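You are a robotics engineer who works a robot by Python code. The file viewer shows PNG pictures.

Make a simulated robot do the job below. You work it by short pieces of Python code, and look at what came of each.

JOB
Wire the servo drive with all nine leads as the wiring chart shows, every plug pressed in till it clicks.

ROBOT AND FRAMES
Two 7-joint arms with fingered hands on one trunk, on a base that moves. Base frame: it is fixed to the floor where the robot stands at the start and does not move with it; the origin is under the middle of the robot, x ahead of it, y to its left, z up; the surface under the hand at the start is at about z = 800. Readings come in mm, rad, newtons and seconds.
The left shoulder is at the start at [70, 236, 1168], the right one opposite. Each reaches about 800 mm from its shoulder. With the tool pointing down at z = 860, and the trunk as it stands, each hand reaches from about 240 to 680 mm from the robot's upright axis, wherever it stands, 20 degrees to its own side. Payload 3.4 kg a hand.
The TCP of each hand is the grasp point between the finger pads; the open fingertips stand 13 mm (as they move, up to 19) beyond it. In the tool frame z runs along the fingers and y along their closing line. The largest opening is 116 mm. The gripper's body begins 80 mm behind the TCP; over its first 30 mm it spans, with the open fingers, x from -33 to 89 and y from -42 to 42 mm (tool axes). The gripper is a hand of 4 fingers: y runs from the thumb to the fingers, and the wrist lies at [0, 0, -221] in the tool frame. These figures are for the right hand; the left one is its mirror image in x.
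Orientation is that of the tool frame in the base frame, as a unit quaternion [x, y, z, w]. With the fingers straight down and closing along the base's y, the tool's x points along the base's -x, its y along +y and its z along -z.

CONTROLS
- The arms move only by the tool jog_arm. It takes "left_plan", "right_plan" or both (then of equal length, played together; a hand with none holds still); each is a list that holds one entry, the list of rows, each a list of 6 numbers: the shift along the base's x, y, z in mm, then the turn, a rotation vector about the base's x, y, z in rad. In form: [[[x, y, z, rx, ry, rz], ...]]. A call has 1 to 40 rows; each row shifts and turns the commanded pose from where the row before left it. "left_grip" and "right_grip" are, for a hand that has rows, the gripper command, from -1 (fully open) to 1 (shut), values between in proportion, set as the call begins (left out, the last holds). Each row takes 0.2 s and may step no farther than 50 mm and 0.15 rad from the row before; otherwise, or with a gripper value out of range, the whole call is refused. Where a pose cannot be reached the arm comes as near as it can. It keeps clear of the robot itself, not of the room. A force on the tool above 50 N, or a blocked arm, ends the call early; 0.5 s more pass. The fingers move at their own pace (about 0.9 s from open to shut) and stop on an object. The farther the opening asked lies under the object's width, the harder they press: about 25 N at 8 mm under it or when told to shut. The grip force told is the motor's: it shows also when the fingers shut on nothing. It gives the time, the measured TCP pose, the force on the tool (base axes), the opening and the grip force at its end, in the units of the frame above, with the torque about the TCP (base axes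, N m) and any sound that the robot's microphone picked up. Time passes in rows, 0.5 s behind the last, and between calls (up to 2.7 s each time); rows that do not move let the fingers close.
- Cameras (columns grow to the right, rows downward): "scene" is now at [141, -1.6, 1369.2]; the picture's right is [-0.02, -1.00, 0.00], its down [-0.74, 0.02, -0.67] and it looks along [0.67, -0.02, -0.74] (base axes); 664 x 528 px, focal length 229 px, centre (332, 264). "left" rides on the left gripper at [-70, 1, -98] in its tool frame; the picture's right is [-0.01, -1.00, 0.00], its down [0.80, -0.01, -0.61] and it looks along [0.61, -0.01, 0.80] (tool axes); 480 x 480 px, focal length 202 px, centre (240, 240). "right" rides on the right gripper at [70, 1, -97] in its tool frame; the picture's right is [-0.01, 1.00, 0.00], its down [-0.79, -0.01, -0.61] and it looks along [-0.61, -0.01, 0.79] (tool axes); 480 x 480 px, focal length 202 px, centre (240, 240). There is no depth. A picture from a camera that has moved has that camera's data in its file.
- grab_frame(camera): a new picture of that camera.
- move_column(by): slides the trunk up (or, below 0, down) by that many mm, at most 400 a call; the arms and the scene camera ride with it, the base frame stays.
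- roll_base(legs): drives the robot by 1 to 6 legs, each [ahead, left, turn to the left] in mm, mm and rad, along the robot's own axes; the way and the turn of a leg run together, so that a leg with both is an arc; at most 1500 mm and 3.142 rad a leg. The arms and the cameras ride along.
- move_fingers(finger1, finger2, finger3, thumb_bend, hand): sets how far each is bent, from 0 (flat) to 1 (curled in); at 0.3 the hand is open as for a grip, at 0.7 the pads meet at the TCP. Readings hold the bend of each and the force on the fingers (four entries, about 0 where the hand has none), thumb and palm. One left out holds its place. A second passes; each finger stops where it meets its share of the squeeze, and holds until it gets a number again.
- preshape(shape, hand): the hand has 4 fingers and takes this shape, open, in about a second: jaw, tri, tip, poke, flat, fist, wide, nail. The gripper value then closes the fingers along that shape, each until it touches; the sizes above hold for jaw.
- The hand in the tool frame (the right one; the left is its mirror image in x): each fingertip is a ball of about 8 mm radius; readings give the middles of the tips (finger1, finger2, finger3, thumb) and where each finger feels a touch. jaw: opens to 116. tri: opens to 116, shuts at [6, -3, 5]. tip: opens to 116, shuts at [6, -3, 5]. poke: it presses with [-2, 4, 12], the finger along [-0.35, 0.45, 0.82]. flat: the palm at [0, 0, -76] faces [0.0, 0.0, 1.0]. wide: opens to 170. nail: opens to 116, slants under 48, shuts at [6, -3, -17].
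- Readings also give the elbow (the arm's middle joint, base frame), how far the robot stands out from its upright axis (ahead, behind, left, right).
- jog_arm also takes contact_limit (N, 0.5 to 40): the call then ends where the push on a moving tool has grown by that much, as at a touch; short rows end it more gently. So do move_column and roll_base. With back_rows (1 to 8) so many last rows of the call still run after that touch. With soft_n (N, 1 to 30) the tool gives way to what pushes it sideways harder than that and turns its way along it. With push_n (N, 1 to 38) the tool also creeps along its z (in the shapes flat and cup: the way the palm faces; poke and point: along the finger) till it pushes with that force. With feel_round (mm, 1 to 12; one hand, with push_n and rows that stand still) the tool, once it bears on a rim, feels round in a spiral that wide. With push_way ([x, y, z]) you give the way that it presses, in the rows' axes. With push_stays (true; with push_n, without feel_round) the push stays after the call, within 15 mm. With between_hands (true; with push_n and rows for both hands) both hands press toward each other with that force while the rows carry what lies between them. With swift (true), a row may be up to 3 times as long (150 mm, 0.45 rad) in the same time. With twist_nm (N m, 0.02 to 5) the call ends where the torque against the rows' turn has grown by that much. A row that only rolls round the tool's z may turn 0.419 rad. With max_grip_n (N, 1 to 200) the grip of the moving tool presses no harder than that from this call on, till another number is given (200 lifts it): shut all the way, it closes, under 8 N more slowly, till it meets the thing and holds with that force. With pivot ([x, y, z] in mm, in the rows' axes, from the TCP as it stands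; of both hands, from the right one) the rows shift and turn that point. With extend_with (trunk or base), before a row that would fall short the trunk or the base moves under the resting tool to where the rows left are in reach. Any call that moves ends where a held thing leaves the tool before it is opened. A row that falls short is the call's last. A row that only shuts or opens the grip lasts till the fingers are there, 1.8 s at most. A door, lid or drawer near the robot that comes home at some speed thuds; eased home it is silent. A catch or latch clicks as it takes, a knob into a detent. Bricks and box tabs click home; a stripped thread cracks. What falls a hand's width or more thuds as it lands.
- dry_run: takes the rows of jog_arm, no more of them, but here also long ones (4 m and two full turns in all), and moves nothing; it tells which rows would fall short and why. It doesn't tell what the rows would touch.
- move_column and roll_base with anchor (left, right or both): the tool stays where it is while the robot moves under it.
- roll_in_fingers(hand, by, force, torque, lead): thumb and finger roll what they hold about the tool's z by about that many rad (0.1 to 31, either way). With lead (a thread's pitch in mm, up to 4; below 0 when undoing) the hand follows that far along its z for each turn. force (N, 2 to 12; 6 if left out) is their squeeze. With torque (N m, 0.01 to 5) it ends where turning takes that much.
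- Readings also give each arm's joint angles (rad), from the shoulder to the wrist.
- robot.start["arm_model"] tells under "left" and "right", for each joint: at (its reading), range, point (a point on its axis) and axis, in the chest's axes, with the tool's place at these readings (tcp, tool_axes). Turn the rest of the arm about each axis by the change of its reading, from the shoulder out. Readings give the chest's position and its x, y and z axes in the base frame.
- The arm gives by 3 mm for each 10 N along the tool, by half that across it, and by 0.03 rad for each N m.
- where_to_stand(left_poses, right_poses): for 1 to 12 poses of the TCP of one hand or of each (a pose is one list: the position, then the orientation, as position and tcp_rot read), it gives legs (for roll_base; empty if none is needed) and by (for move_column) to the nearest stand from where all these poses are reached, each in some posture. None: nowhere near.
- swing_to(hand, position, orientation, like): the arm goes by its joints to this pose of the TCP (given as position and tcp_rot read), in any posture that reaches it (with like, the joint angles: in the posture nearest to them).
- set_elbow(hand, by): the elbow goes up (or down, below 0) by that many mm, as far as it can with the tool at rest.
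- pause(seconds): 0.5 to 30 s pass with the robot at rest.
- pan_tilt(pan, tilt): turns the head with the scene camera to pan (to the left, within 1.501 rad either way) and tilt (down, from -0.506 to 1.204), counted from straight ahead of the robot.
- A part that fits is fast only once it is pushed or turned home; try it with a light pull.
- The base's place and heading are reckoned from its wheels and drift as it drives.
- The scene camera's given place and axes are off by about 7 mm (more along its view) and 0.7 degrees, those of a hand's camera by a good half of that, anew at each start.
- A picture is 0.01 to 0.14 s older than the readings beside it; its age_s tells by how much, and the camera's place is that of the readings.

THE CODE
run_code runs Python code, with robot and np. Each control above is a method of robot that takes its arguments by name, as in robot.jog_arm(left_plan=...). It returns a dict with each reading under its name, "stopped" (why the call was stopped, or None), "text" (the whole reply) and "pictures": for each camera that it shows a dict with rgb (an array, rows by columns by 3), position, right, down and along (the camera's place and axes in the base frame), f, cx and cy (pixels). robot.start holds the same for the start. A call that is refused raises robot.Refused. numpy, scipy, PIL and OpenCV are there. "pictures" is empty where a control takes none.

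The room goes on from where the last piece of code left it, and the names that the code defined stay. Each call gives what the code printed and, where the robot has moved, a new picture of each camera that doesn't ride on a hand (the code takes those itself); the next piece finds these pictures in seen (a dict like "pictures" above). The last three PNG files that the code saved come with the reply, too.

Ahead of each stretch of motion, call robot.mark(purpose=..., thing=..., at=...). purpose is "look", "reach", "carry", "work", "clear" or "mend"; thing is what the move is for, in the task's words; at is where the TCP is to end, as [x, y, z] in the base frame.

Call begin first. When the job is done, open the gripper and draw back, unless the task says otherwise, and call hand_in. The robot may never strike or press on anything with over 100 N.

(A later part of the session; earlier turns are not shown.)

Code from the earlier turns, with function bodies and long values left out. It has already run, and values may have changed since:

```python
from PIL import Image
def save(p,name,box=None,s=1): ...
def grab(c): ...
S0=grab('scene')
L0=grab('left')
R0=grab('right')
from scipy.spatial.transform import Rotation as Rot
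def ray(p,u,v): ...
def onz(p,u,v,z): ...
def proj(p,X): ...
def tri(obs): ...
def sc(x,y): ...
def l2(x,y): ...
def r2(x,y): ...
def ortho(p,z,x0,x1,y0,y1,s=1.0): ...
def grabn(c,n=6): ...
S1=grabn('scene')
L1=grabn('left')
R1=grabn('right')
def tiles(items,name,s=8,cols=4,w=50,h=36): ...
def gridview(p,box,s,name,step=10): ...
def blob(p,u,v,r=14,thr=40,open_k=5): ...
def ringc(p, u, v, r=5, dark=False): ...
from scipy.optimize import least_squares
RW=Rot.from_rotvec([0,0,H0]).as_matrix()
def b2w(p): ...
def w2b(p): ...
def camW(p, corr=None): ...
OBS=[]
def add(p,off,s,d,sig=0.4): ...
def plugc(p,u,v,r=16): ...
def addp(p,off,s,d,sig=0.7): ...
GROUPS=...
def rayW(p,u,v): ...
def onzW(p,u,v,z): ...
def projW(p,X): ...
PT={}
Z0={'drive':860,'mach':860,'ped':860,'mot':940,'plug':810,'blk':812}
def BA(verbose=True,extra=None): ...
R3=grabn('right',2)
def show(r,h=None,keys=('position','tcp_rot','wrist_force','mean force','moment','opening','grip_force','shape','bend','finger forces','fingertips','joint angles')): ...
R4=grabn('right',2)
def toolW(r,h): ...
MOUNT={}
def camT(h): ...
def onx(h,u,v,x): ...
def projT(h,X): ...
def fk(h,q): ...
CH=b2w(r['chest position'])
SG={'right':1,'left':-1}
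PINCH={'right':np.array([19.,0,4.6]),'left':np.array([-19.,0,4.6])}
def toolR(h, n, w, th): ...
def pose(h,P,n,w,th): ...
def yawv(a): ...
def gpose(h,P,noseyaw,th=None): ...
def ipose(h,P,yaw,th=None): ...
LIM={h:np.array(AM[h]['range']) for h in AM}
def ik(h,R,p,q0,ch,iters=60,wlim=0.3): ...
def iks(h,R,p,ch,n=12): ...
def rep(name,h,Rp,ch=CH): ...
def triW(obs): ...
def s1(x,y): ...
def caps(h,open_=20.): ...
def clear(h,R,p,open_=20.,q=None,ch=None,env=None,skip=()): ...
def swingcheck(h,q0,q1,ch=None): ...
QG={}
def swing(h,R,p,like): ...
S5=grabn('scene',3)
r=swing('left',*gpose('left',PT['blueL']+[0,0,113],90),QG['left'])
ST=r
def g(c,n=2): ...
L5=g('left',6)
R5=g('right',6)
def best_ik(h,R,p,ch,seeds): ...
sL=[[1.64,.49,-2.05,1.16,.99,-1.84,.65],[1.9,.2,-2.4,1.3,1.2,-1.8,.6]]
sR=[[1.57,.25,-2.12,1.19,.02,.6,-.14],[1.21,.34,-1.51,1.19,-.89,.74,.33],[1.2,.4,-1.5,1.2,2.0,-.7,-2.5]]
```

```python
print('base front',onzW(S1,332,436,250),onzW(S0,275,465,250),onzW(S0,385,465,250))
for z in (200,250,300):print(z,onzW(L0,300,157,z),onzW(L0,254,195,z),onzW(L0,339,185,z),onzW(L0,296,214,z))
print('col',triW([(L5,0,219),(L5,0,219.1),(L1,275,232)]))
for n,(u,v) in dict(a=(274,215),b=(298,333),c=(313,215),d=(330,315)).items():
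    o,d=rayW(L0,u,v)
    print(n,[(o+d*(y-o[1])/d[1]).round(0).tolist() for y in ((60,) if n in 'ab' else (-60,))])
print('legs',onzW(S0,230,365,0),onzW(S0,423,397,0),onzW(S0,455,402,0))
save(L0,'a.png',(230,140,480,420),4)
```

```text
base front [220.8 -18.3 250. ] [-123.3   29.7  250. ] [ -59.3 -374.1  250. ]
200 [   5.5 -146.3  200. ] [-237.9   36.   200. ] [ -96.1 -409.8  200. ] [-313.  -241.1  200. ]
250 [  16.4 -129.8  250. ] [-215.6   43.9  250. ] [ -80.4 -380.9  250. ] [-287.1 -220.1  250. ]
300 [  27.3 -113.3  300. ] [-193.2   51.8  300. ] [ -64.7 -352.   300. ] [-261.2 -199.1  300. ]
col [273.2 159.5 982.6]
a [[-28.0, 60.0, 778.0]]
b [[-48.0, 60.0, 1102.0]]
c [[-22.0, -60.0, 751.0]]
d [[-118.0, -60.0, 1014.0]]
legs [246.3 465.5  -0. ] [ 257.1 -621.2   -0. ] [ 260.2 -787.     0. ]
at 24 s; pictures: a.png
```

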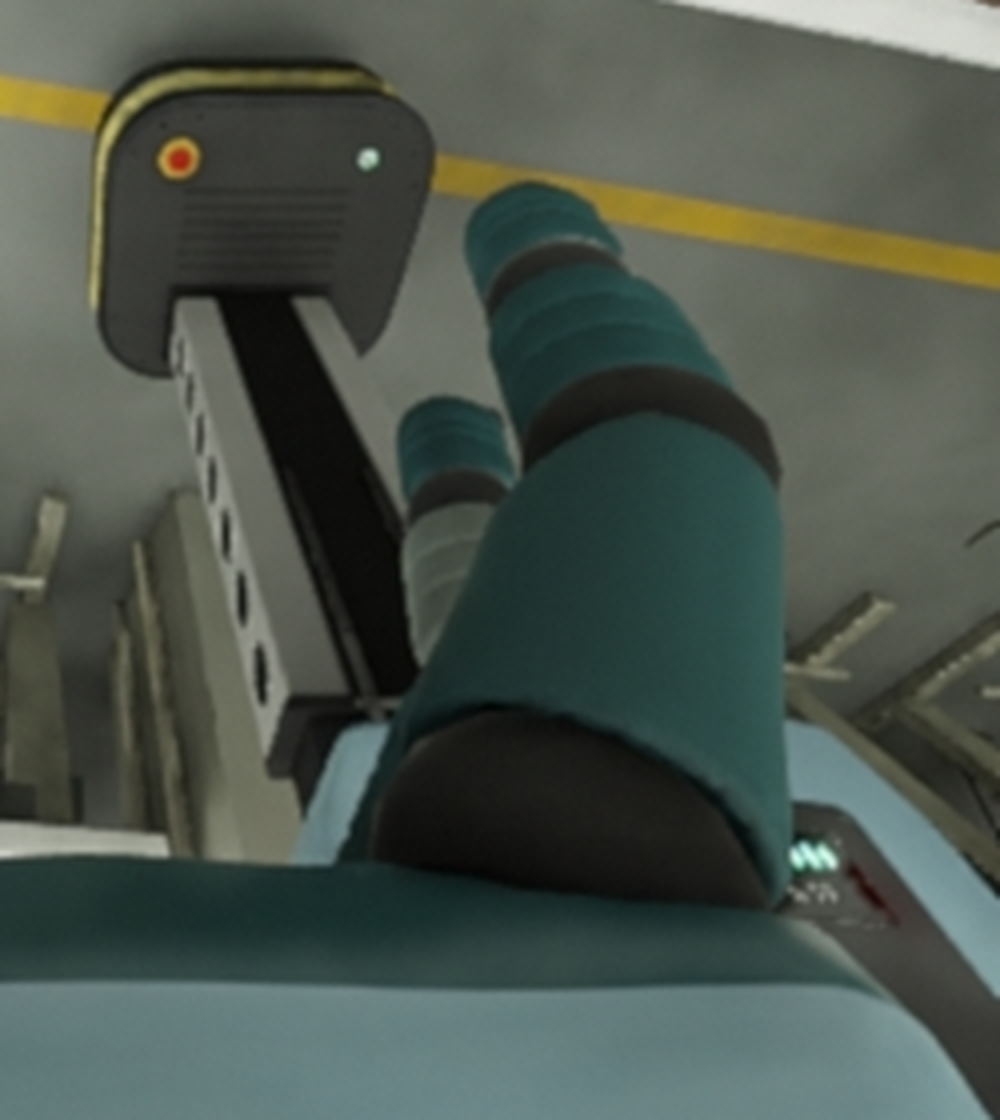

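```python
def addc(p,org,name,top,bot={},s=7):
    for i,(x,y) in enumerate(top): OBS.append((p,f'{name}:t{i}',org[0]+x/s,org[1]+y/s,0.35))
    for i,(x,y) in bot.items(): OBS.append((p,f'{name}:b{i}',org[0]+x/s,org[1]+y/s,0.4))
addc(L5,(218,172),'blueL',[(104,144),(202,144),(201,305),(105,305)])
addc(R5,(225,179),'blueR',[(109,147),(208,147),(207,307),(109,307)])
addc(R5,(133,124),'blackR',[(81,129),(179,127),(187,298),(96,301)],{1:(227,172),2:(234,324)})
addc(L5,(295,228),'blackL',[(133,140),(226,140),(220,288),(136,290)],{0:(93,124),3:(89,262)})
addc(L5,(157,67),'brownL',[(91,100),(186,98),(192,270),(100,274)],{2:(218,322)})
addc(L5,(371,52),'yellowL',[(134,80),(243,80),(229,268),(124,270)],{0:(75,151),3:(62,320)})
add(R4,(0,0),2,dict(LAMP=(436,479),PANEL=(442,533),BACKTACK=(346,534),SENSOR=(224,481),J=(628,550),B=(846,481),A=(924,479),G=(834,549),ts=(504,459)),0.5)
addp(R4,(0,0),2,dict(orangeR=(478,75),purpleR=(283,150),blackL=(834,203),greenR=(447,288),yellowR=(215,333),redR=(469,365)))
OBS[:]=[o for o in OBS if not (o[0] is R4 and o[1]=='G')]
TIPS=[('right',(19,-24.1,4.6),(396/2,429/2)),('right',(19,24.1,4.6),(566/2,427/2)),('left',(-19,24.1,4.6),(401/2,400/2)),('left',(-19,-24.1,4.6),(575/2,400/2))]
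# mounts, averaged over readings
for h,p in (('left',L5),('right',R5)):
    Rt,pt=toolW(ST,h); Rc,tc=camW(p)
    with np.printoptions(precision=4): print(h,Rot.from_matrix((Rt.T@Rc)@MOUNT[h][0].T).as_rotvec(),Rt.T@(tc-pt),MOUNT[h][1])
def extra(cr,zg,P):
    out=[]
    for h,X,uv in TIPS:
        c=cr[['scene','left','right'].index(h)]; R,t=MOUNT[h]
        t=t+R@c[:3]; R=R@Rot.from_rotvec(c[3:]).as_matrix(); Y=(np.array(X)-t)@R
        out+=list((240+202.1*Y[:2]/Y[2]-uv)/1.0)
    zt=[]
    for nm in {k.split(':')[0] for k in P if ':' in k}:
        T=np.array([P[f'{nm}:t{i}'] for i in range(4)]); c=P[nm]
        out+=list((T.mean(0)[:2]-c[:2])/0.2)+list((T[:,2]-T[:,2].mean())/0.1)
        for i in range(4):
            b=P.get(f'{nm}:b{i}')
            if b is not None: out+=list((b[:2]-T[i,:2])/0.1)+[((b[2]+T[i,2])/2-c[2])/0.2]; zt.append(b[2])
    for a in ('blueL','blueR'): out.append((P[a+':t0'][2]-P['yellowL:t0'][2])/1.0)
    out+=list((np.array(zt)-np.mean(zt))/0.3)
    return np.array(out)
for o in OBS:
    if o[1] not in PT: PT[o[1]]=onzW(o[0],o[2],o[3],821 if ':t' in o[1] else 800)
res=BA(extra=extra)
for nm in ('blueL','blueR','blackL','blackR','brownL','yellowL'):
    T=np.array([PT[f'{nm}:t{i}'] for i in range(4)]); ax=(T[0]+T[1]-T[2]-T[3])/2
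    print(nm,PT[nm],'top',T[0,2].round(1),'len %.1f wid %.1f yaw %.1f'%(np.linalg.norm(ax),np.linalg.norm(T[1]+T[2]-T[0]-T[3])/2,np.degrees(np.arctan2(ax[1],ax[0]))),[PT[k][2].round(1) for k in PT if k.startswith(nm+':b')])
```

```text
manual yellowR (np.float64(109.86458919527293), np.float64(166.45659819921215)) (107.5, 166.5)
left [ 0.0011  0.0003 -0.0024] [-69.4198  -0.0201 -98.4985] [-68.6471   1.0393 -98.0275]
right [-0.0048 -0.0007  0.0007] [ 69.7998   0.7006 -95.7258] [ 70.9682   0.9892 -97.959 ]
scene [  0.2   0.4 -20.6] [-0.67, 0.69, -0.48] sd [2.  2.2 1.1] [0.18, 0.16, 0.11]
left [-1. -0. -1.] [0.04, -0.43, 0.45] sd [0.5 0.5 1.2] [0.15, 0.13, 0.14]
right [-0.8 -5.6 -1.4] [0.27, 0.06, 0.21] sd [0.5 0.6 1. ] [0.15, 0.11, 0.1]
base [2.1 3.1] 0.2192913928237692 z {'drive': (np.float64(867.8), np.float64(1.3)), 'mach': (np.float64(857.4), np.float64(1.8)), 'ped': (np.float64(846.0), np.float64(1.8)), 'mot': (np.float64(922.1), np.float64(5.5)), 'plug': (np.float64(806.5), np.float64(1.3)), 'blk': (np.float64(809.2), np.float64(1.3))}
rms 0.25148484903928503 worst [('yellowR', 'right', [1.6, -0.1]), ('greyR', 'right', [-0.6, 1.0]), ('blueL', 'left', [-1.0, -0.5]), ('pFR', 'scene', [-0.2, -1.0]), ('greyR', 'scene', [-0.9, 0.4]), ('dFL', 'scene', [-0.6, 0.7])]
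blueL [297.7 130.1 806.6] top 813.1 len 24.9 wid 15.2 yaw 90.2 []
blueR [ 300.1 -474.7  806.5] top 813.0 len 24.8 wid 15.4 yaw -90.5 []
blackL [386.9  70.7 809.3] top 819.1 len 24.0 wid 14.1 yaw 92.0 [np.float64(799.5), np.float64(799.5)]
blackR [ 398.2 -533.8  809.2] top 818.9 len 24.1 wid 13.9 yaw -89.6 [np.float64(799.5), np.float64(799.5)]
brownL [233.5 241.4 806.8] top 814.3 len 23.4 wid 13.7 yaw 90.6 [np.float64(799.4)]
yellowL [457.  257.6 806.3] top 813.0 len 24.8 wid 15.3 yaw 91.5 [np.float64(799.5), np.float64(799.6)]
at 24 s; pictures: none, as the robot has not moved
```

```python
GROUPS['plug']=[c+e for c in 'red yellow green orange grey brown'.split() for e in 'LR']
GROUPS['blade']=['blueL','blueR','purpleL','purpleR']; Z0['blade']=809
G_OF={k:g_ for g_,l in GROUPS.items() for k in l}
def extra(cr,zg,P):
    out=[]
    for h,X,uv in TIPS:
        c=cr[['scene','left','right'].index(h)]; R,t=MOUNT[h]
        t=t+R@c[:3]; R=R@Rot.from_rotvec(c[3:]).as_matrix(); Y=(np.array(X)-t)@R
        out+=list((240+202.1*Y[:2]/Y[2]-uv)/1.0)
    zt=[];Ls=[];Ws=[]
    for nm in sorted({k.split(':')[0] for k in P if ':' in k}):
        T=np.array([P[f'{nm}:t{i}'] for i in range(4)]); c=P[nm]
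        out+=list((T.mean(0)[:2]-c[:2])/0.2)+list((T[:,2]-T[:,2].mean())/0.1)
        zt.append(2*c[2]-T[:,2].mean())
        Ls.append(np.linalg.norm(T[0]+T[1]-T[2]-T[3])/2)
        for i in range(4):
            b=P.get(f'{nm}:b{i}')
            if b is not None: out+=list((b[:2]-T[i,:2])/0.1); zt.append(b[2])
    out+=list((np.array(zt)-np.mean(zt))/0.3)+list((np.array(Ls)-np.mean(Ls))/0.4)
    return np.array(out)
MOUNT['right']=(Rot.from_rotvec([-.002,0,0]).as_matrix()@MOUNT['right'][0],np.array([70.2,0.9,-97.0]))
MOUNT['left']=(Rot.from_rotvec([0,0,-.001]).as_matrix()@MOUNT['left'][0],np.array([-69.6,0.7,-98.1]))
res=BA(extra=extra)
def dims():
  for nm in ('blueL','blueR','blackL','blackR','brownL','yellowL'):
    T=np.array([PT[f'{nm}:t{i}'] for i in range(4)]); ax=(T[0]+T[1]-T[2]-T[3])/2
    print(nm,PT[nm],'top',T[0,2].round(1),'len %.1f wid %.1f yaw %.1f'%(np.linalg.norm(ax),np.linalg.norm(T[1]+T[2]-T[0]-T[3])/2,np.degrees(np.arctan2(ax[1],ax[0]))),[PT[k][2].round(1) for k in PT if k.startswith(nm+':b')])
dims()
for h,p in (('left',L5),('right',R5)):
    Rc,tc=camW(p); Rm,tm=MOUNT[h]; Rt=Rc@Rm.T; print(h,'tool from camera',tc-Rt@tm,'reading',toolW(ST,h)[1],'asked',gpose(h,[300,127.2,923.3] if h=='left' else [307.6,-470.6,923.2],90*-SG[h])[1])
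r0=robot.start
for h in ('left','right'):
    p=L0 if h=='left' else R0
    Rt=Rot.from_quat(r0[h+'_tcp_rot']).as_matrix(); print(h,Rt.T@(p['position']-r0[h+'_position']))
```

```text
scene [  0.6   0.5 -20.8] [-0.67, 0.65, -0.52] sd [1.9 2.2 1.1] [0.18, 0.15, 0.11]
left [-1.4  0.7 -0.5] [0.1, -0.4, 0.42] sd [0.5 0.5 1.2] [0.15, 0.13, 0.14]
right [-0.9 -5.7 -1.6] [0.26, 0.09, 0.16] sd [0.5 0.5 1. ] [0.15, 0.11, 0.1]
base [2.2 2.8] 0.22463028680591926 z {'drive': (np.float64(867.8), np.float64(1.3)), 'mach': (np.float64(857.4), np.float64(1.8)), 'ped': (np.float64(845.9), np.float64(1.8)), 'mot': (np.float64(922.0), np.float64(5.5)), 'plug': (np.float64(806.3), np.float64(1.3)), 'blk': (np.float64(809.0), np.float64(1.3)), 'blade': (np.float64(807.2), np.float64(1.4))}
rms 0.2502719203201546 worst [('yellowR', 'right', [1.7, -0.1]), ('greyR', 'right', [-0.7, 0.9]), ('pFR', 'scene', [-0.2, -1.0]), ('greyR', 'scene', [-0.9, 0.5]), ('dFL', 'scene', [-0.7, 0.7]), ('blueL', 'left', [-0.8, -0.6])]
blueL [297.4 129.7 807.3] top 815.2 len 24.4 wid 15.0 yaw 90.2 []
blueR [ 300.2 -474.8  807.2] top 815.1 len 24.4 wid 15.3 yaw -90.4 []
blackL [386.5  70.4 809.1] top 818.9 len 24.1 wid 14.0 yaw 92.0 [np.float64(799.3), np.float64(799.3)]
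blackR [ 398.5 -534.   809. ] top 818.7 len 24.2 wid 14.0 yaw -89.6 [np.float64(799.3), np.float64(799.3)]
brownL [233.  241.2 806.5] top 813.7 len 23.7 wid 13.7 yaw 90.7 [np.float64(799.3)]
yellowL [456.6 257.4 806.1] top 812.8 len 24.6 wid 15.3 yaw 91.5 [np.float64(799.3), np.float64(799.4)]
left tool from camera [301.  108.4 917.6] reading [300.1 108.7 917.3] asked [300.  108.4 917.8]
right tool from camera [ 308.  -453.6  916.9] reading [ 308.  -453.4  918.2] asked [ 307.6 -451.8  917.7]
left [-68.2   0.4 -99.5]
right [ 70.1  -0.3 -97.8]
at 24 s; pictures: none, as the robot has not moved
```

```python
from scipy.spatial.transform import Slerp
from scipy.interpolate import PchipInterpolator
def cur(h):
    R,p=toolW(ST,h); return R,p
def pinchW(h):
    R,p=cur(h); return p+R@PINCH[h]
def path(h,way,start=None,n=None,vmax=38.,wmax=0.125,ease=True):
    """way: list of (R,p) tool poses. smooth curve through pinch points; returns list of poses (without the start)"""
    W=[start or cur(h)]+list(way)
    P=np.array([p+R@PINCH[h] for R,p in W]); Rs=Rot.from_matrix([R for R,p in W])
    d=np.maximum(np.linalg.norm(np.diff(P,axis=0),axis=1)/vmax,(Rs[1:]*Rs[:-1].inv()).magnitude()/wmax)+1e-4
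    s=np.concatenate([[0],np.cumsum(d)])
    if n is None: n=nrows(s[-1],ease)
    if ease and n>=4:
        w=np.ones(n); w[0]=w[-1]=0.45
        if n>=7: w[1]=w[-2]=0.8
    else: w=np.ones(n)
    ss=np.minimum(np.cumsum(w)/w.sum()*s[-1],s[-1])
    Pi=PchipInterpolator(s,P)(ss); Ri=Slerp(s,Rs)(ss).as_matrix()
    return [(R,p-R@PINCH[h]) for R,p in zip(Ri,Pi)]
def nrows(s,ease=True): return max(1,int(np.ceil(s+(1.5 if ease and s>2.2 else 0)-1e-3)))
def torows(h,poses,start=None):
    R0,p0=start or cur(h); rows=[]
    for R,p in poses:
        rows.append([float(x) for x in np.concatenate([RW@(p-p0),RW@Rot.from_matrix(R@R0.T).as_rotvec()])]); R0,p0=R,p
    return rows
def plan(ways,n=None,**k):
    ps={h:path(h,w,**k) for h,w in ways.items()}
    n=n or max(len(p) for p in ps.values())
    while True:
        ps={h:path(h,w,n=n,**k) for h,w in ways.items()}
        rows={h:np.array(torows(h,p)) for h,p in ps.items()}
        if all(np.linalg.norm(r_[:,:3],axis=1).max()<49.5 and np.linalg.norm(r_[:,3:],axis=1).max()<.148 for r_ in rows.values()): return ps
        n+=1
def chest(): return b2w(ST['chest position'])
def check(ps,open_=20,skip=(),arm=True):
    for h,p in ps.items():
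        q=np.array(ST[h+'_joint angles']); worst=(1e9,); mm=9; em=0
        for i,(R,t) in enumerate(p):
            if arm:
                q,e,el=ik(h,R,t,q,chest(),12); mm=min(mm,np.min(np.minimum(q-LIM[h][:,0],LIM[h][:,1]-q))); em=max(em,e)
            c=clear(h,R,t,open_,q if arm else None,chest(),skip=skip)
            if c[0]<worst[0]: worst=c+(i,)
        print(h,len(p),'rows; clearance',worst,'margin %.2f err %.1f'%(mm,em),q.round(2).tolist())
def dry(ps):
    r=robot.dry_run(**{h+'_plan':[torows(h,p)] for h,p in ps.items()}); print(r['text']); return r
def go(ps,**k):
    global ST
    r=robot.jog_arm(**{h+'_plan':[torows(h,p)] for h,p in ps.items()},**k); ST=r
    if r['stopped']: print('STOPPED',r['stopped'])
    for h,p in ps.items():
        R,t=cur(h); print(h,'pinch',pinchW(h),'err',t-p[-1][1],np.degrees(Rot.from_matrix(R@p[-1][0].T).as_rotvec()),'F',RW.T@np.array(r[h+'_wrist_force']),'q',np.round(r[h+'_joint angles'],2).tolist())
    extra_lines(r)
    return r
def extra_lines(r):
    for l in r['text'].split('\n'):
        k=l.split(':')[0]
        if k.startswith('left_') or k.startswith('right_') or k in ('time','trunk travel left (down, up)','robot x, y, heading','stands out','chest axes','head pan, tilt','chest position') or 'joints allow' in k: continue
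        print('  >',l)
def fingers(h,b,**k):
    global ST
    ST=robot.move_fingers(hand=h,finger1=b,thumb_bend=b,**k); r=ST
    print(h,'bend',r[h+'_bend'],'forces',r[h+'_finger forces'],'tips',r[h+'_fingertips'][0],r[h+'_fingertips'][3],'open',r[h+'_opening'],'grip',r[h+'_grip_force']); extra_lines(r)
def mark(purpose,thing,p): robot.mark(purpose=purpose,thing=thing,at=[float(x) for x in w2b(p)])
TH=np.radians(28)
GL=gpose('left',[297.4,129.7-5.5,810.3],90.2); GR=gpose('right',[300.2,-474.8+5.5,810.3],-90.4)
ps=plan({'left':[GL],'right':[GR]},vmax=25); check(ps)
mark('reach','blue lead, both plugs',GR[1])
fingers('left',0.622);fingers('right',0.622)
r=go(ps)
L6=g('left');R6=g('right')
def pair(a,b,name,box=(160,130,320,310),s=4):
    im=Image.new('RGB',(2*s*(box[2]-box[0]),s*(box[3]-box[1])))
    for i,p in enumerate((a,b)): im.paste(Image.fromarray(p['rgb']).crop(box).resize((s*(box[2]-box[0]),s*(box[3]-box[1])),Image.BICUBIC),(i*s*(box[2]-box[0]),0))
    im.save(name)
pair(L6,R6,'a.png')
```

```text
left 7 rows; clearance (2.3, 'table', 'tip', 6) margin 0.42 err 0.0 [1.57, 0.17, -2.12, 1.96, 1.47, -1.54, -1.33]
right 7 rows; clearance (2.3, 'table', 'tip', 6) margin 0.14 err 0.0 [0.56, 1.57, -1.19, 2.22, 0.81, -1.45, -2.27]
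left bend [0.62, 0.84, 1.0, 0.62] forces [0.0, 0.1, 0.1, 0.0, 0.0, 0.0] tips [-19.5, 19.7, 5.1] [-19.5, -19.7, 4.0] open 24.1 grip 0.1
right bend [0.62, 0.84, 1.0, 0.61] forces [0.1, 0.1, 0.1, 0.0, 0.0, 0.1] tips [19.4, 19.6, 4.7] [19.2, -19.4, 4.8] open 25.3 grip 0.0
left pinch [296.  122.2 812.3] err [-1.5 -1.9  1.9] [ 0.4 -0.1 -0.3] F [-0.1  0.1  3.4] q [1.66, 0.11, -2.18, 1.97, 1.55, -1.46, -1.3]
right pinch [ 299.  -467.9  814.3] err [-1.2  1.4  4. ] [-0.1  0.3 -0.1] F [ 0.3 -0.2  0.4] q [0.64, 1.59, -1.26, 2.25, 0.81, -1.46, -2.26]
at 28 s; pictures: scene, a.png
```

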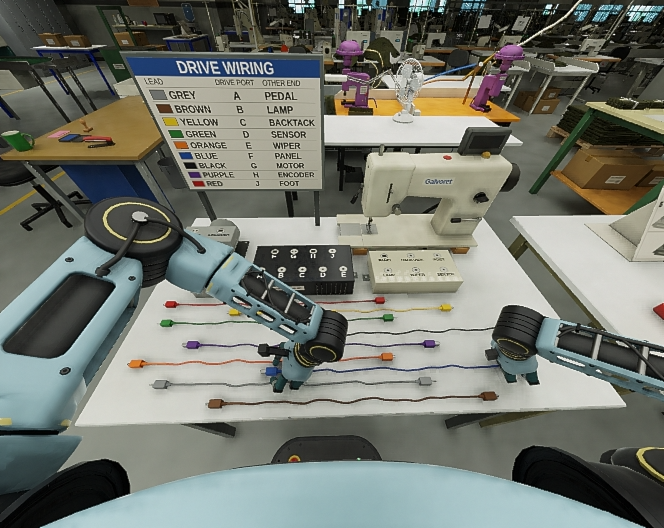

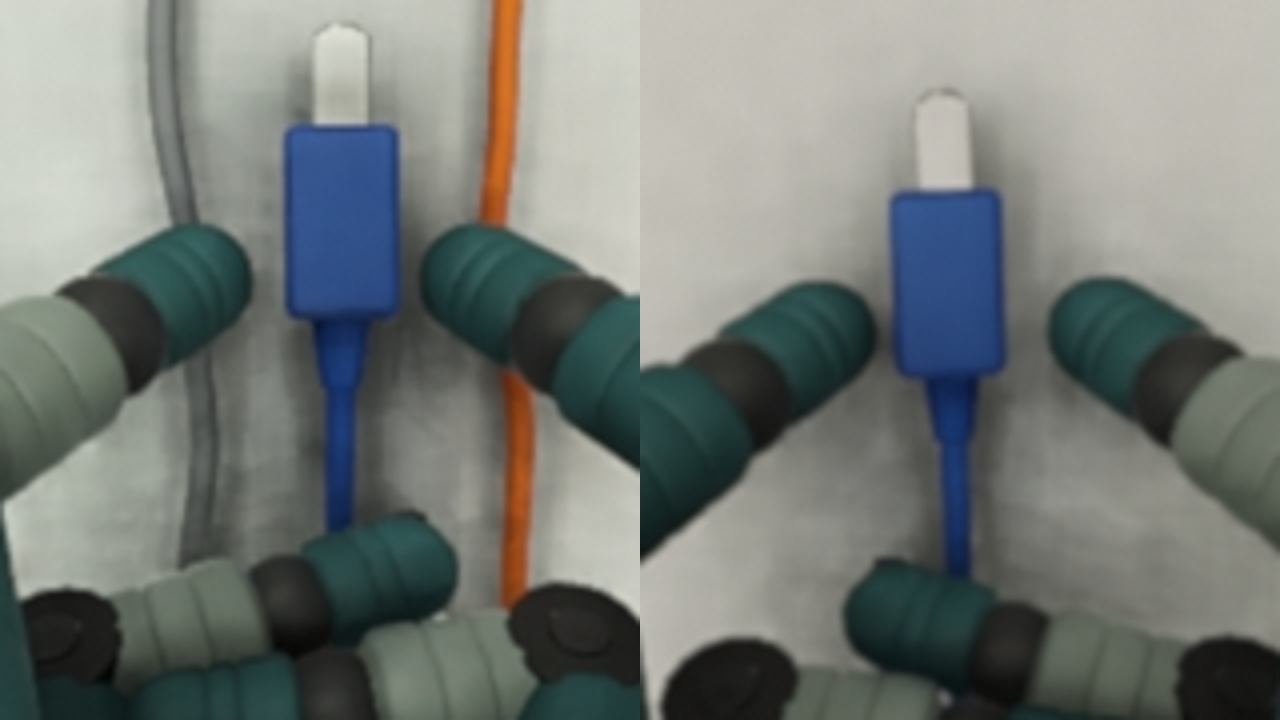

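```python
def toolfrom(p):
    Rc,tc=camW(p); Rm,tm=MOUNT[p['cam']]; Rt=Rc@Rm.T; return Rt,tc-Rt@tm
for p in (L6,R6):
    Rt,t=toolfrom(p); print(p['cam'],'pinch',t+Rt@PINCH[p['cam']],p['age_s'])
for i in range(2):
  for c in ('left','right'):
    p=g(c,1);Rt,t=toolfrom(p); print(c,'pinch',t+Rt@PINCH[c])
L6=g('left');R6=g('right')
pair(L6,R6,'a.png',(200,130,280,250),8)
```

```text
left pinch [297.8 123.2 813.6] 0.049
right pinch [ 298.4 -467.8  812.8] 0.027
left pinch [297.8 123.2 813.6]
right pinch [ 298.4 -467.8  812.8]
left pinch [297.8 123.2 813.6]
right pinch [ 298.4 -467.8  812.8]
at 28 s; pictures: a.png
```

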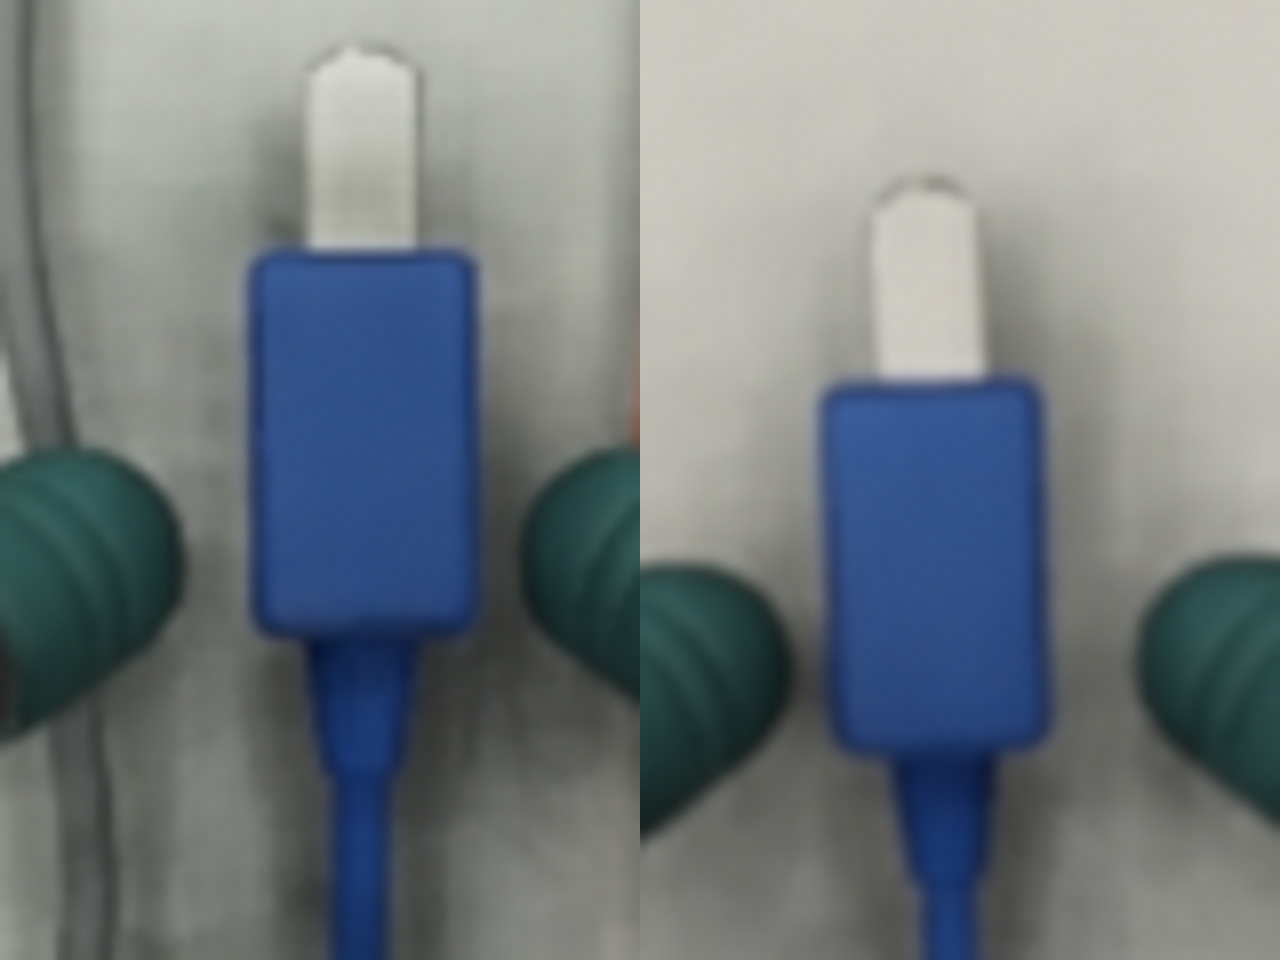

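```python
def rectfit(h,px,L=24.,W=14.2,R0=None,fixpitch=True):
    """top-face corners (front-left, front-right, rear-right, rear-left in the picture) -> centre in plug axes (n, side, w) about the pinch"""
    s=SG[h]
    n=np.array([s*np.cos(TH),0,np.sin(TH)]); w=np.array([s*np.sin(TH),0,-np.cos(TH)]); y=np.array([0,s*1.,0])  # y = picture right
    B=np.stack([n,y,w],1)
    def f(x):
        Rr=Rot.from_rotvec([0,0 if fixpitch else x[4],x[3]]).as_matrix()
        C=np.array([[L/2,-W/2,0],[L/2,W/2,0],[-L/2,W/2,0],[-L/2,-W/2,0]])@Rr.T+x[:3]
        return np.concatenate([(projT(h,C@B.T+PINCH[h])-px).ravel(),[x[4]*.01]])
    s_=least_squares(f,[5,0,8,0,0]); return s_.x,np.abs(s_.fun).max()
pxL=np.array([(249,249),(479,249),(479,638),(251,638)])/8+[200,130]
pxR=np.array([(180,381),(404,376),(414,751),(190,756)])/8+[200,130]
for h,px in (('left',pxL),('right',pxR)):
    x,e=rectfit(h,px); print(h,x[:3],np.degrees(x[3]),e)
for p,px,nm in ((L6,pxL,'blueL'),(R6,pxR,'blueR')):
    for i,(u,v) in enumerate(px): OBS.append((p,f'{nm}:t{i}',u,v,0.3))
res=BA(extra=extra);dims()
```

```text
left [6.6 0.4 9.8] -0.2665336443884209 0.5084317202625357
right [ 6.6 -1.5  7.9] -0.7482685808984628 0.5491724146386048
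scene [ -0.3   0.2 -20.6] [-0.66, 0.73, -0.52] sd [1.9 2.2 1.1] [0.18, 0.15, 0.11]
left [-1.6  0.8  0.2] [0.18, -0.33, 0.49] sd [0.5 0.5 1.2] [0.14, 0.12, 0.14]
right [-0.9 -5.6 -2. ] [0.22, 0.1, 0.17] sd [0.5 0.5 1. ] [0.14, 0.11, 0.1]
base [2.5 3.2] 0.19317943249835712 z {'drive': (np.float64(868.6), np.float64(1.3)), 'mach': (np.float64(858.2), np.float64(1.8)), 'ped': (np.float64(846.6), np.float64(1.7)), 'mot': (np.float64(922.4), np.float64(5.5)), 'plug': (np.float64(806.7), np.float64(1.3)), 'blk': (np.float64(809.3), np.float64(1.3)), 'blade': (np.float64(809.0), np.float64(1.3))}
rms 0.2590971215177081 worst [('yellowR', 'right', [1.8, -0.1]), ('greyR', 'right', [-0.7, 1.0]), ('pFR', 'scene', [-0.3, -1.0]), ('greyR', 'scene', [-0.9, 0.5]), ('dFL', 'scene', [-0.7, 0.7]), ('blueL', 'left', [-0.6, -0.7])]
blueL [297.9 129.7 809.2] top 819.0 len 24.6 wid 14.9 yaw 90.2 []
blueR [ 300.1 -474.4  809. ] top 818.3 len 24.4 wid 14.9 yaw -89.8 []
blackL [386.6  70.7 809.3] top 819.1 len 24.0 wid 14.0 yaw 91.9 [np.float64(799.6), np.float64(799.6)]
blackR [ 398.3 -533.6  809.3] top 819.0 len 24.2 wid 14.0 yaw -89.6 [np.float64(799.6), np.float64(799.6)]
brownL [233.8 241.1 806.8] top 814.0 len 23.7 wid 13.7 yaw 90.6 [np.float64(799.6)]
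yellowL [456.9 257.3 806.4] top 813.1 len 24.6 wid 15.2 yaw 91.3 [np.float64(799.6), np.float64(799.7)]
at 28 s; pictures: none, as the robot has not moved
```

```python
def shift(h,d,rv=None):
    R,p=cur(h); P=p+R@PINCH[h]
    if rv is not None: R=Rot.from_rotvec(rv).as_matrix()@R
    return R,P+np.array(d,float)-R@PINCH[h]
r=go({'right':[shift('right',[1.5,-0.8,-2],[0,0,np.radians(.6)])]})
fingers('left',0.74);fingers('right',0.74)
L7=g('left');R7=g('right')
pair(L7,R7,'a.png',(200,130,280,250),8)
show(ST)
```

```text
right pinch [ 300.3 -468.1  810.4] err [-0.1  0.6 -1.9] [ 0.   0.1 -0.2] F [0.3 0.2 0.5] q [0.63, 1.58, -1.26, 2.24, 0.81, -1.45, -2.28]
left bend [0.62, 0.84, 1.0, 0.7] forces [12.3, 0.0, 0.0, 0.0, 13.2, 0.0] tips [-19.3, 19.3, 5.4] [-18.4, -7.0, 5.2] open 11.6 grip 12.9
right bend [0.6, 0.84, 1.0, 0.7] forces [12.5, 0.0, 0.0, 0.0, 12.5, 0.1] tips [19.2, 22.5, 6.3] [18.0, -5.1, 4.9] open 11.8 grip 12.9
time: 30.8
left_position: [565.1, 191.1, 808.0]
left_tcp_rot: [-0.623, 0.742, 0.158, 0.19]
left_wrist_force: [2.7, -1.7, 6.8]
left_mean force: [2.07, -1.04, 7.4]
left_moment: [0.15, 0.07, -0.04]
left_opening: 11.5
left_grip_force: 13.3
left_shape: fingers
left_bend: [0.62, 0.84, 1.0, 0.7]
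left_finger forces: [12.6, 0.0, 0.1, 0.0, 13.2, 0.0]
left_fingertips: [[-19.3, 19.3, 5.4], [18.8, -9.5, -15.8], [18.9, 18.6, -44.5], [-18.4, -7.0, 5.2]]
left_joint angles: [1.658, 0.108, -2.183, 1.967, 1.548, -1.461, -1.309]
right_position: [472.4, -353.3, 806.9]
right_tcp_rot: [-0.625, 0.741, -0.154, -0.188]
right_wrist_force: [2.2, -0.9, 4.4]
right_mean force: [0.77, -0.25, 3.59]
right_moment: [-0.11, 0.08, 0.03]
right_opening: 11.8
right_grip_force: 12.9
right_shape: fingers
right_bend: [0.6, 0.84, 1.0, 0.7]
right_finger forces: [12.5, 0.0, 0.0, 0.0, 12.5, 0.1]
right_fingertips: [[19.2, 22.5, 6.3], [-19.9, -11.1, -15.7], [-18.4, 18.5, -44.1], [18.0, -5.1, 4.9]]
right_joint angles: [0.635, 1.581, -1.258, 2.241, 0.808, -1.454, -2.276]
at 31 s; pictures: scene, a.png
```

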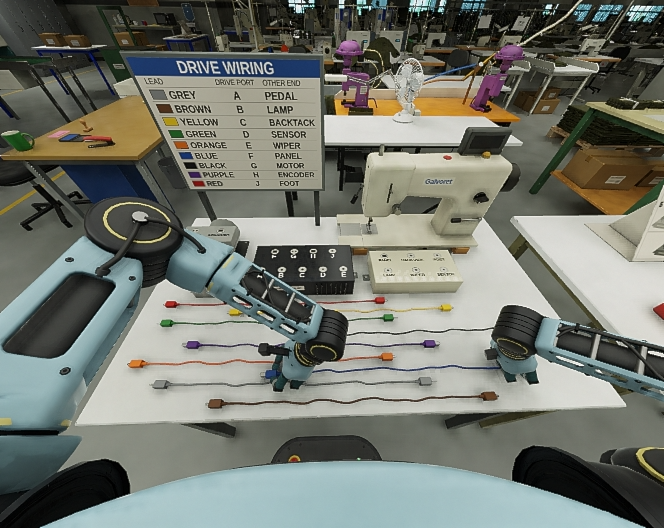

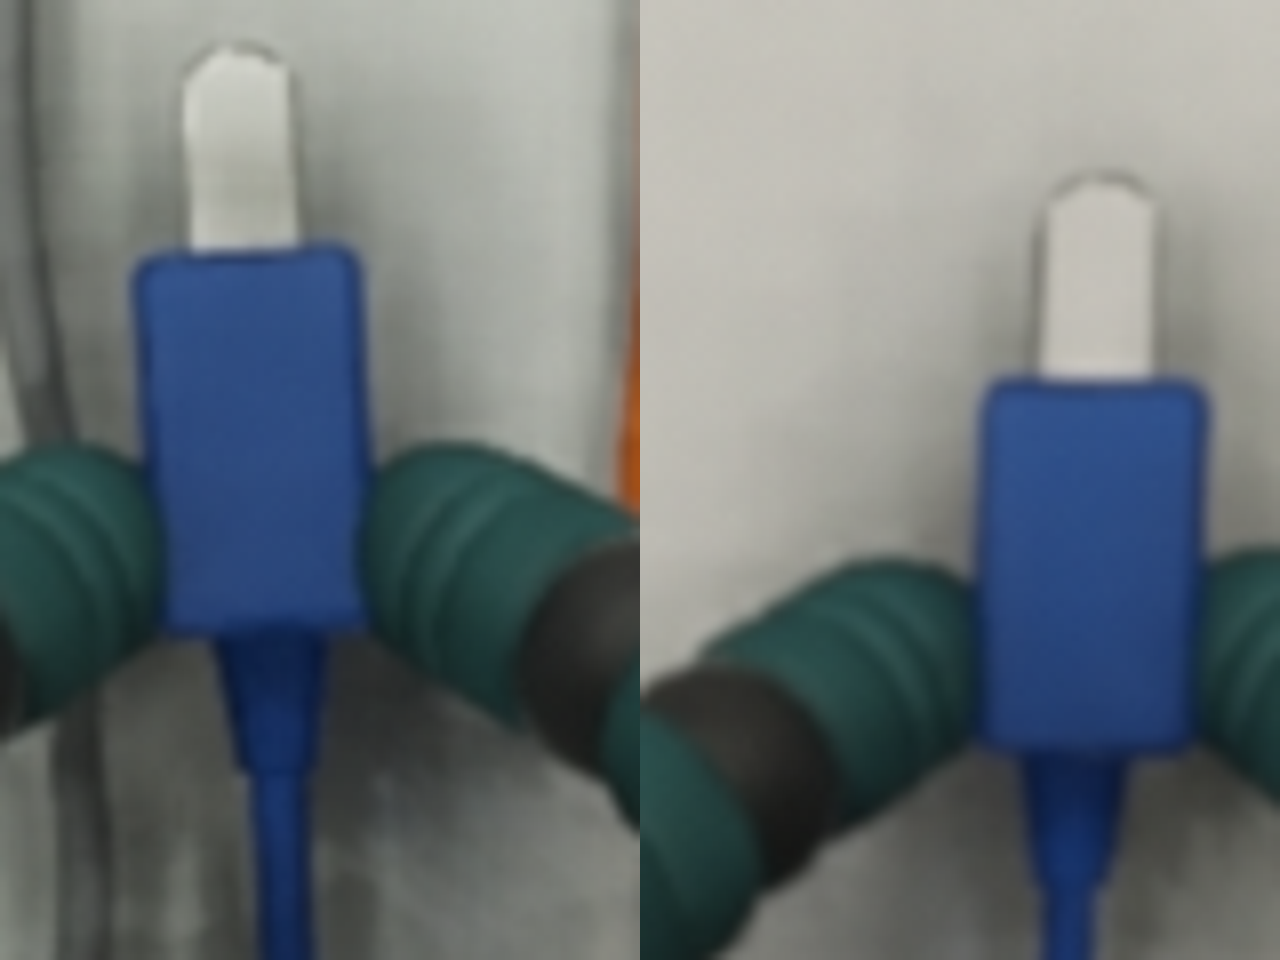

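```python
mark('carry','blue lead',pinchW('right')+[0,25,90])
ps=plan({'left':[shift('left',[0,-2,30]),shift('left',[10,-5,100])],'right':[shift('right',[0,4,30]),shift('right',[10,35,100])]},vmax=30)
r=go(ps)
L8=g('left');R8=g('right');S8=g('scene')
pair(L8,R8,'a.png',(200,130,280,250),8)
save(S8,'b.png',(220,260,600,420),3.5)
show(ST,keys=('finger forces','fingertips'))
```

```text
left pinch [304.8 118.8 911.4] err [-3.   0.8 -1.5] [-0.4 -0.1 -0.1] F [-0.5  0.1 -0.4] q [1.85, 0.21, -2.0, 2.09, 1.75, -1.61, -1.36]
right pinch [ 308.1 -434.5  909.3] err [-2.9 -2.5 -2.5] [ 0.  -0.  -0.1] F [ 0.2 -0.1 -0.3] q [0.78, 1.63, -1.06, 2.42, 1.06, -1.73, -2.31]
time: 32.6
left_finger forces: [11.5, 0.0, 0.1, 0.0, 11.3, 0.0]
left_fingertips: [[-19.2, 19.7, 5.5], [18.8, -9.5, -15.8], [18.9, 18.6, -44.5], [-19.2, -6.4, 4.6]]
right_finger forces: [9.3, 0.1, 0.1, 0.0, 9.3, 0.1]
right_fingertips: [[19.2, 22.5, 6.3], [-19.9, -11.1, -15.7], [-18.4, 18.5, -44.1], [18.0, -5.1, 4.9]]
left joints allow a turn about the tool's z of: [1.571, -4.538]
right joints allow a turn about the tool's z of: [5.236, -0.698]
at 33 s; pictures: scene, a.png, b.png
```

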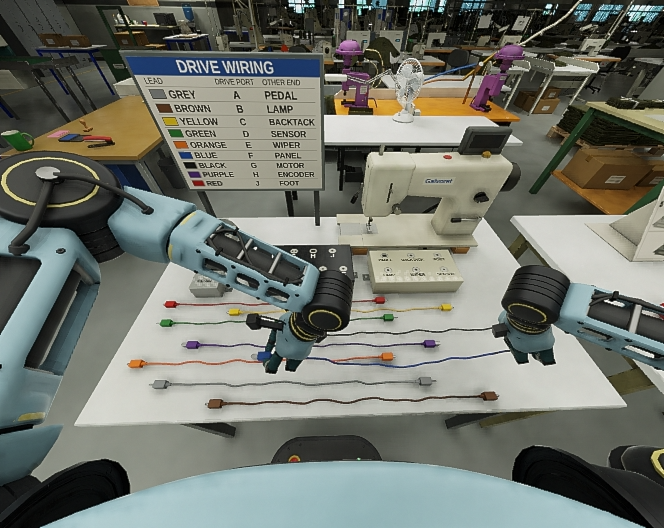

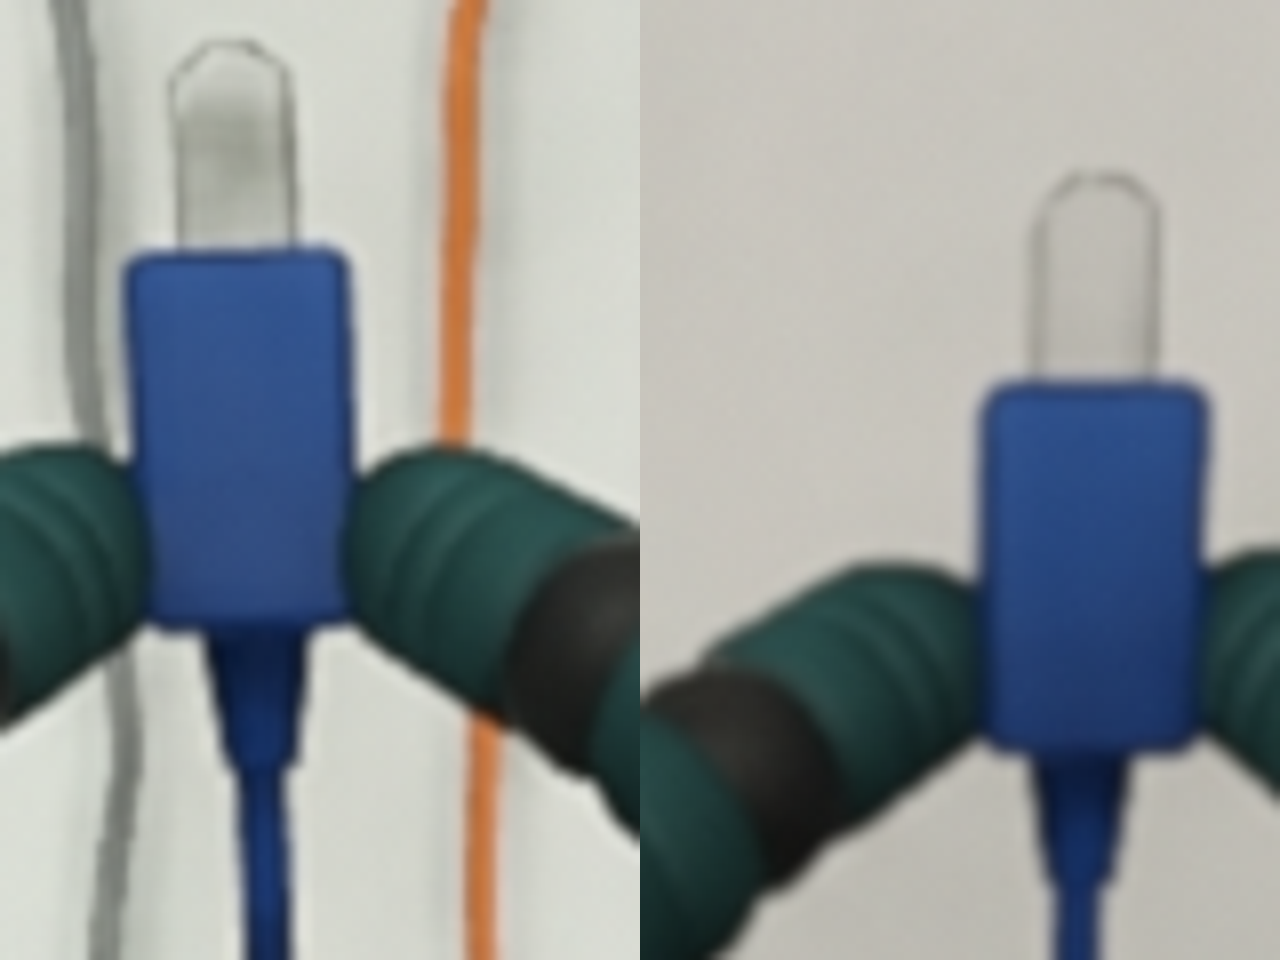

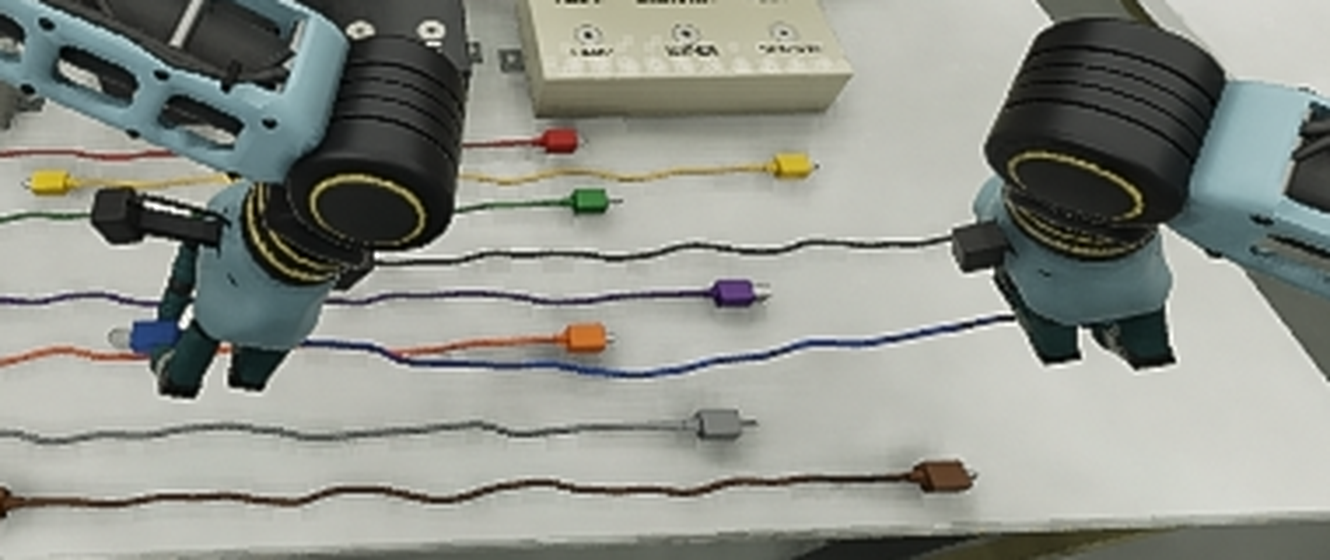

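```python
def rollpath(h,R0,R1,P0,P1,sign=None,k=4,lift=0):
    rv=Rot.from_matrix(R1@R0.T).as_rotvec()
    if sign is not None and np.sign(rv[2])!=sign: rv=rv*(1-2*np.pi/np.linalg.norm(rv))
    out=[]
    for t in np.linspace(0,1,k+1)[1:]:
        R=Rot.from_rotvec(rv*t).as_matrix()@R0; P=np.array(P0)*(1-t)+np.array(P1)*t+np.array([0,0,lift*np.sin(np.pi*t)])
        out.append((R,P-R@PINCH[h]))
    return out
RI=ipose('left',[0,0,0],90.6)[0]; RIr=ipose('right',[0,0,0],90.6)[0]
wl=rollpath('left',cur('left')[0],RI,pinchW('left'),[560,350,1040],sign=1,lift=30)
wr=rollpath('right',cur('right')[0],RIr,pinchW('right'),[500,-100,1020],lift=30)
ps=plan({'left':wl,'right':wr},wmax=0.14)
check(ps); r=dry(ps)
print([round(np.linalg.norm(a[1]+a[0]@PINCH['left']-b[1]-b[0]@PINCH['right'])) for a,b in zip(ps['left'],ps['right'])])
print((ps['left'][11][0]@[-1,0,0]).round(2))
```

```text
left 24 rows; clearance (107.3, 'table', 'tip', 0) margin 0.11 err 0.0 [2.01, 0.35, -2.33, 1.27, 1.35, -1.89, 0.68]
right 24 rows; clearance (105.5, 'table', 'tip', 0) margin 0.10 err 0.0 [0.86, 0.79, -0.66, 1.64, 2.0, -1.32, -2.57]
every row is in reach
left fingertips at the last pose, as now bent (base frame): [[888.0, 386.0, 1039.0], [858.0, 389.0, 1083.0], [883.0, 360.0, 1096.0], [862.0, 389.0, 1040.0]]
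right fingertips at the last pose, as now bent (base frame): [[710.0, -41.0, 1019.0], [742.0, -48.0, 1063.0], [708.0, -67.0, 1076.0], [736.0, -46.0, 1020.0]]
[551, 548, 543, 539, 535, 530, 526, 521, 517, 512, 508, 503, 499, 494, 490, 485, 481, 477, 472, 468, 464, 460, 456, 454]
[-1.   0.2 -0.2]
at 33 s; pictures: scene
```

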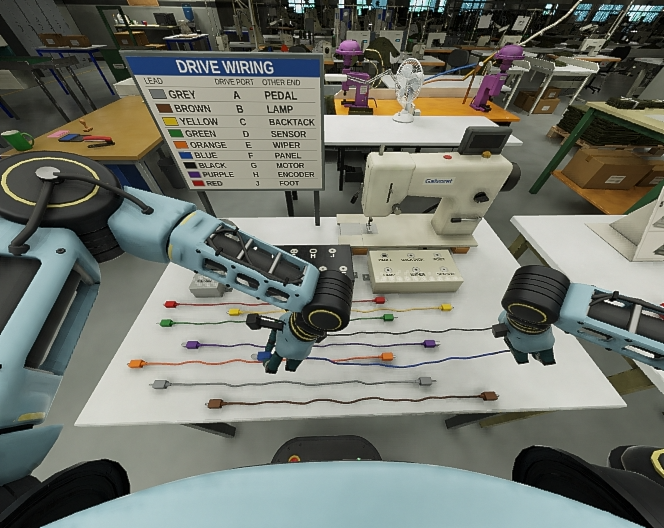

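```python
mark('carry','blue lead to F and PANEL',ps['right'][-1][1])
r=go(ps)
L9=g('left');R9=g('right');S9=g('scene')
pair(L9,R9,'a.png',(0,0,480,480),2)
save(S9,'b.png',(100,100,560,400),3)
show(ST,keys=('finger forces','fingertips'));print(ST['chest position'])
```

```text
left pinch [ 562.6  350.1 1038.8] err [ 2.6  0.1 -1.2] [ 0.1 -0.   0.1] F [ 0.8 -0.4  0.1] q [2.01, 0.35, -2.33, 1.28, 1.35, -1.9, 0.69]
right pinch [ 501.5  -99.8 1020.5] err [1.7 0.2 0.5] [-0.   0.3 -0.3] F [ 1.5  0.3 -0.9] q [0.92, 0.85, -0.76, 1.65, 2.07, -1.26, -2.59]
time: 37.9
left_finger forces: [11.2, 0.0, 0.0, 0.0, 11.4, 0.1]
left_fingertips: [[-19.4, 20.9, 6.0], [18.8, -9.5, -15.8], [18.9, 18.6, -44.5], [-19.2, -6.4, 4.6]]
right_finger forces: [9.3, 0.0, 0.0, 0.0, 9.3, 0.0]
right_fingertips: [[19.2, 22.5, 6.3], [-19.9, -11.1, -15.7], [-18.4, 18.5, -44.1], [17.4, -3.6, 5.1]]
left joints allow a turn about the tool's z of: [3.665, -2.269]
right joints allow a turn about the tool's z of: [5.934, -0.349]
[258.5, 142.4, 1169.1]
at 38 s; pictures: scene, a.png, b.png
```

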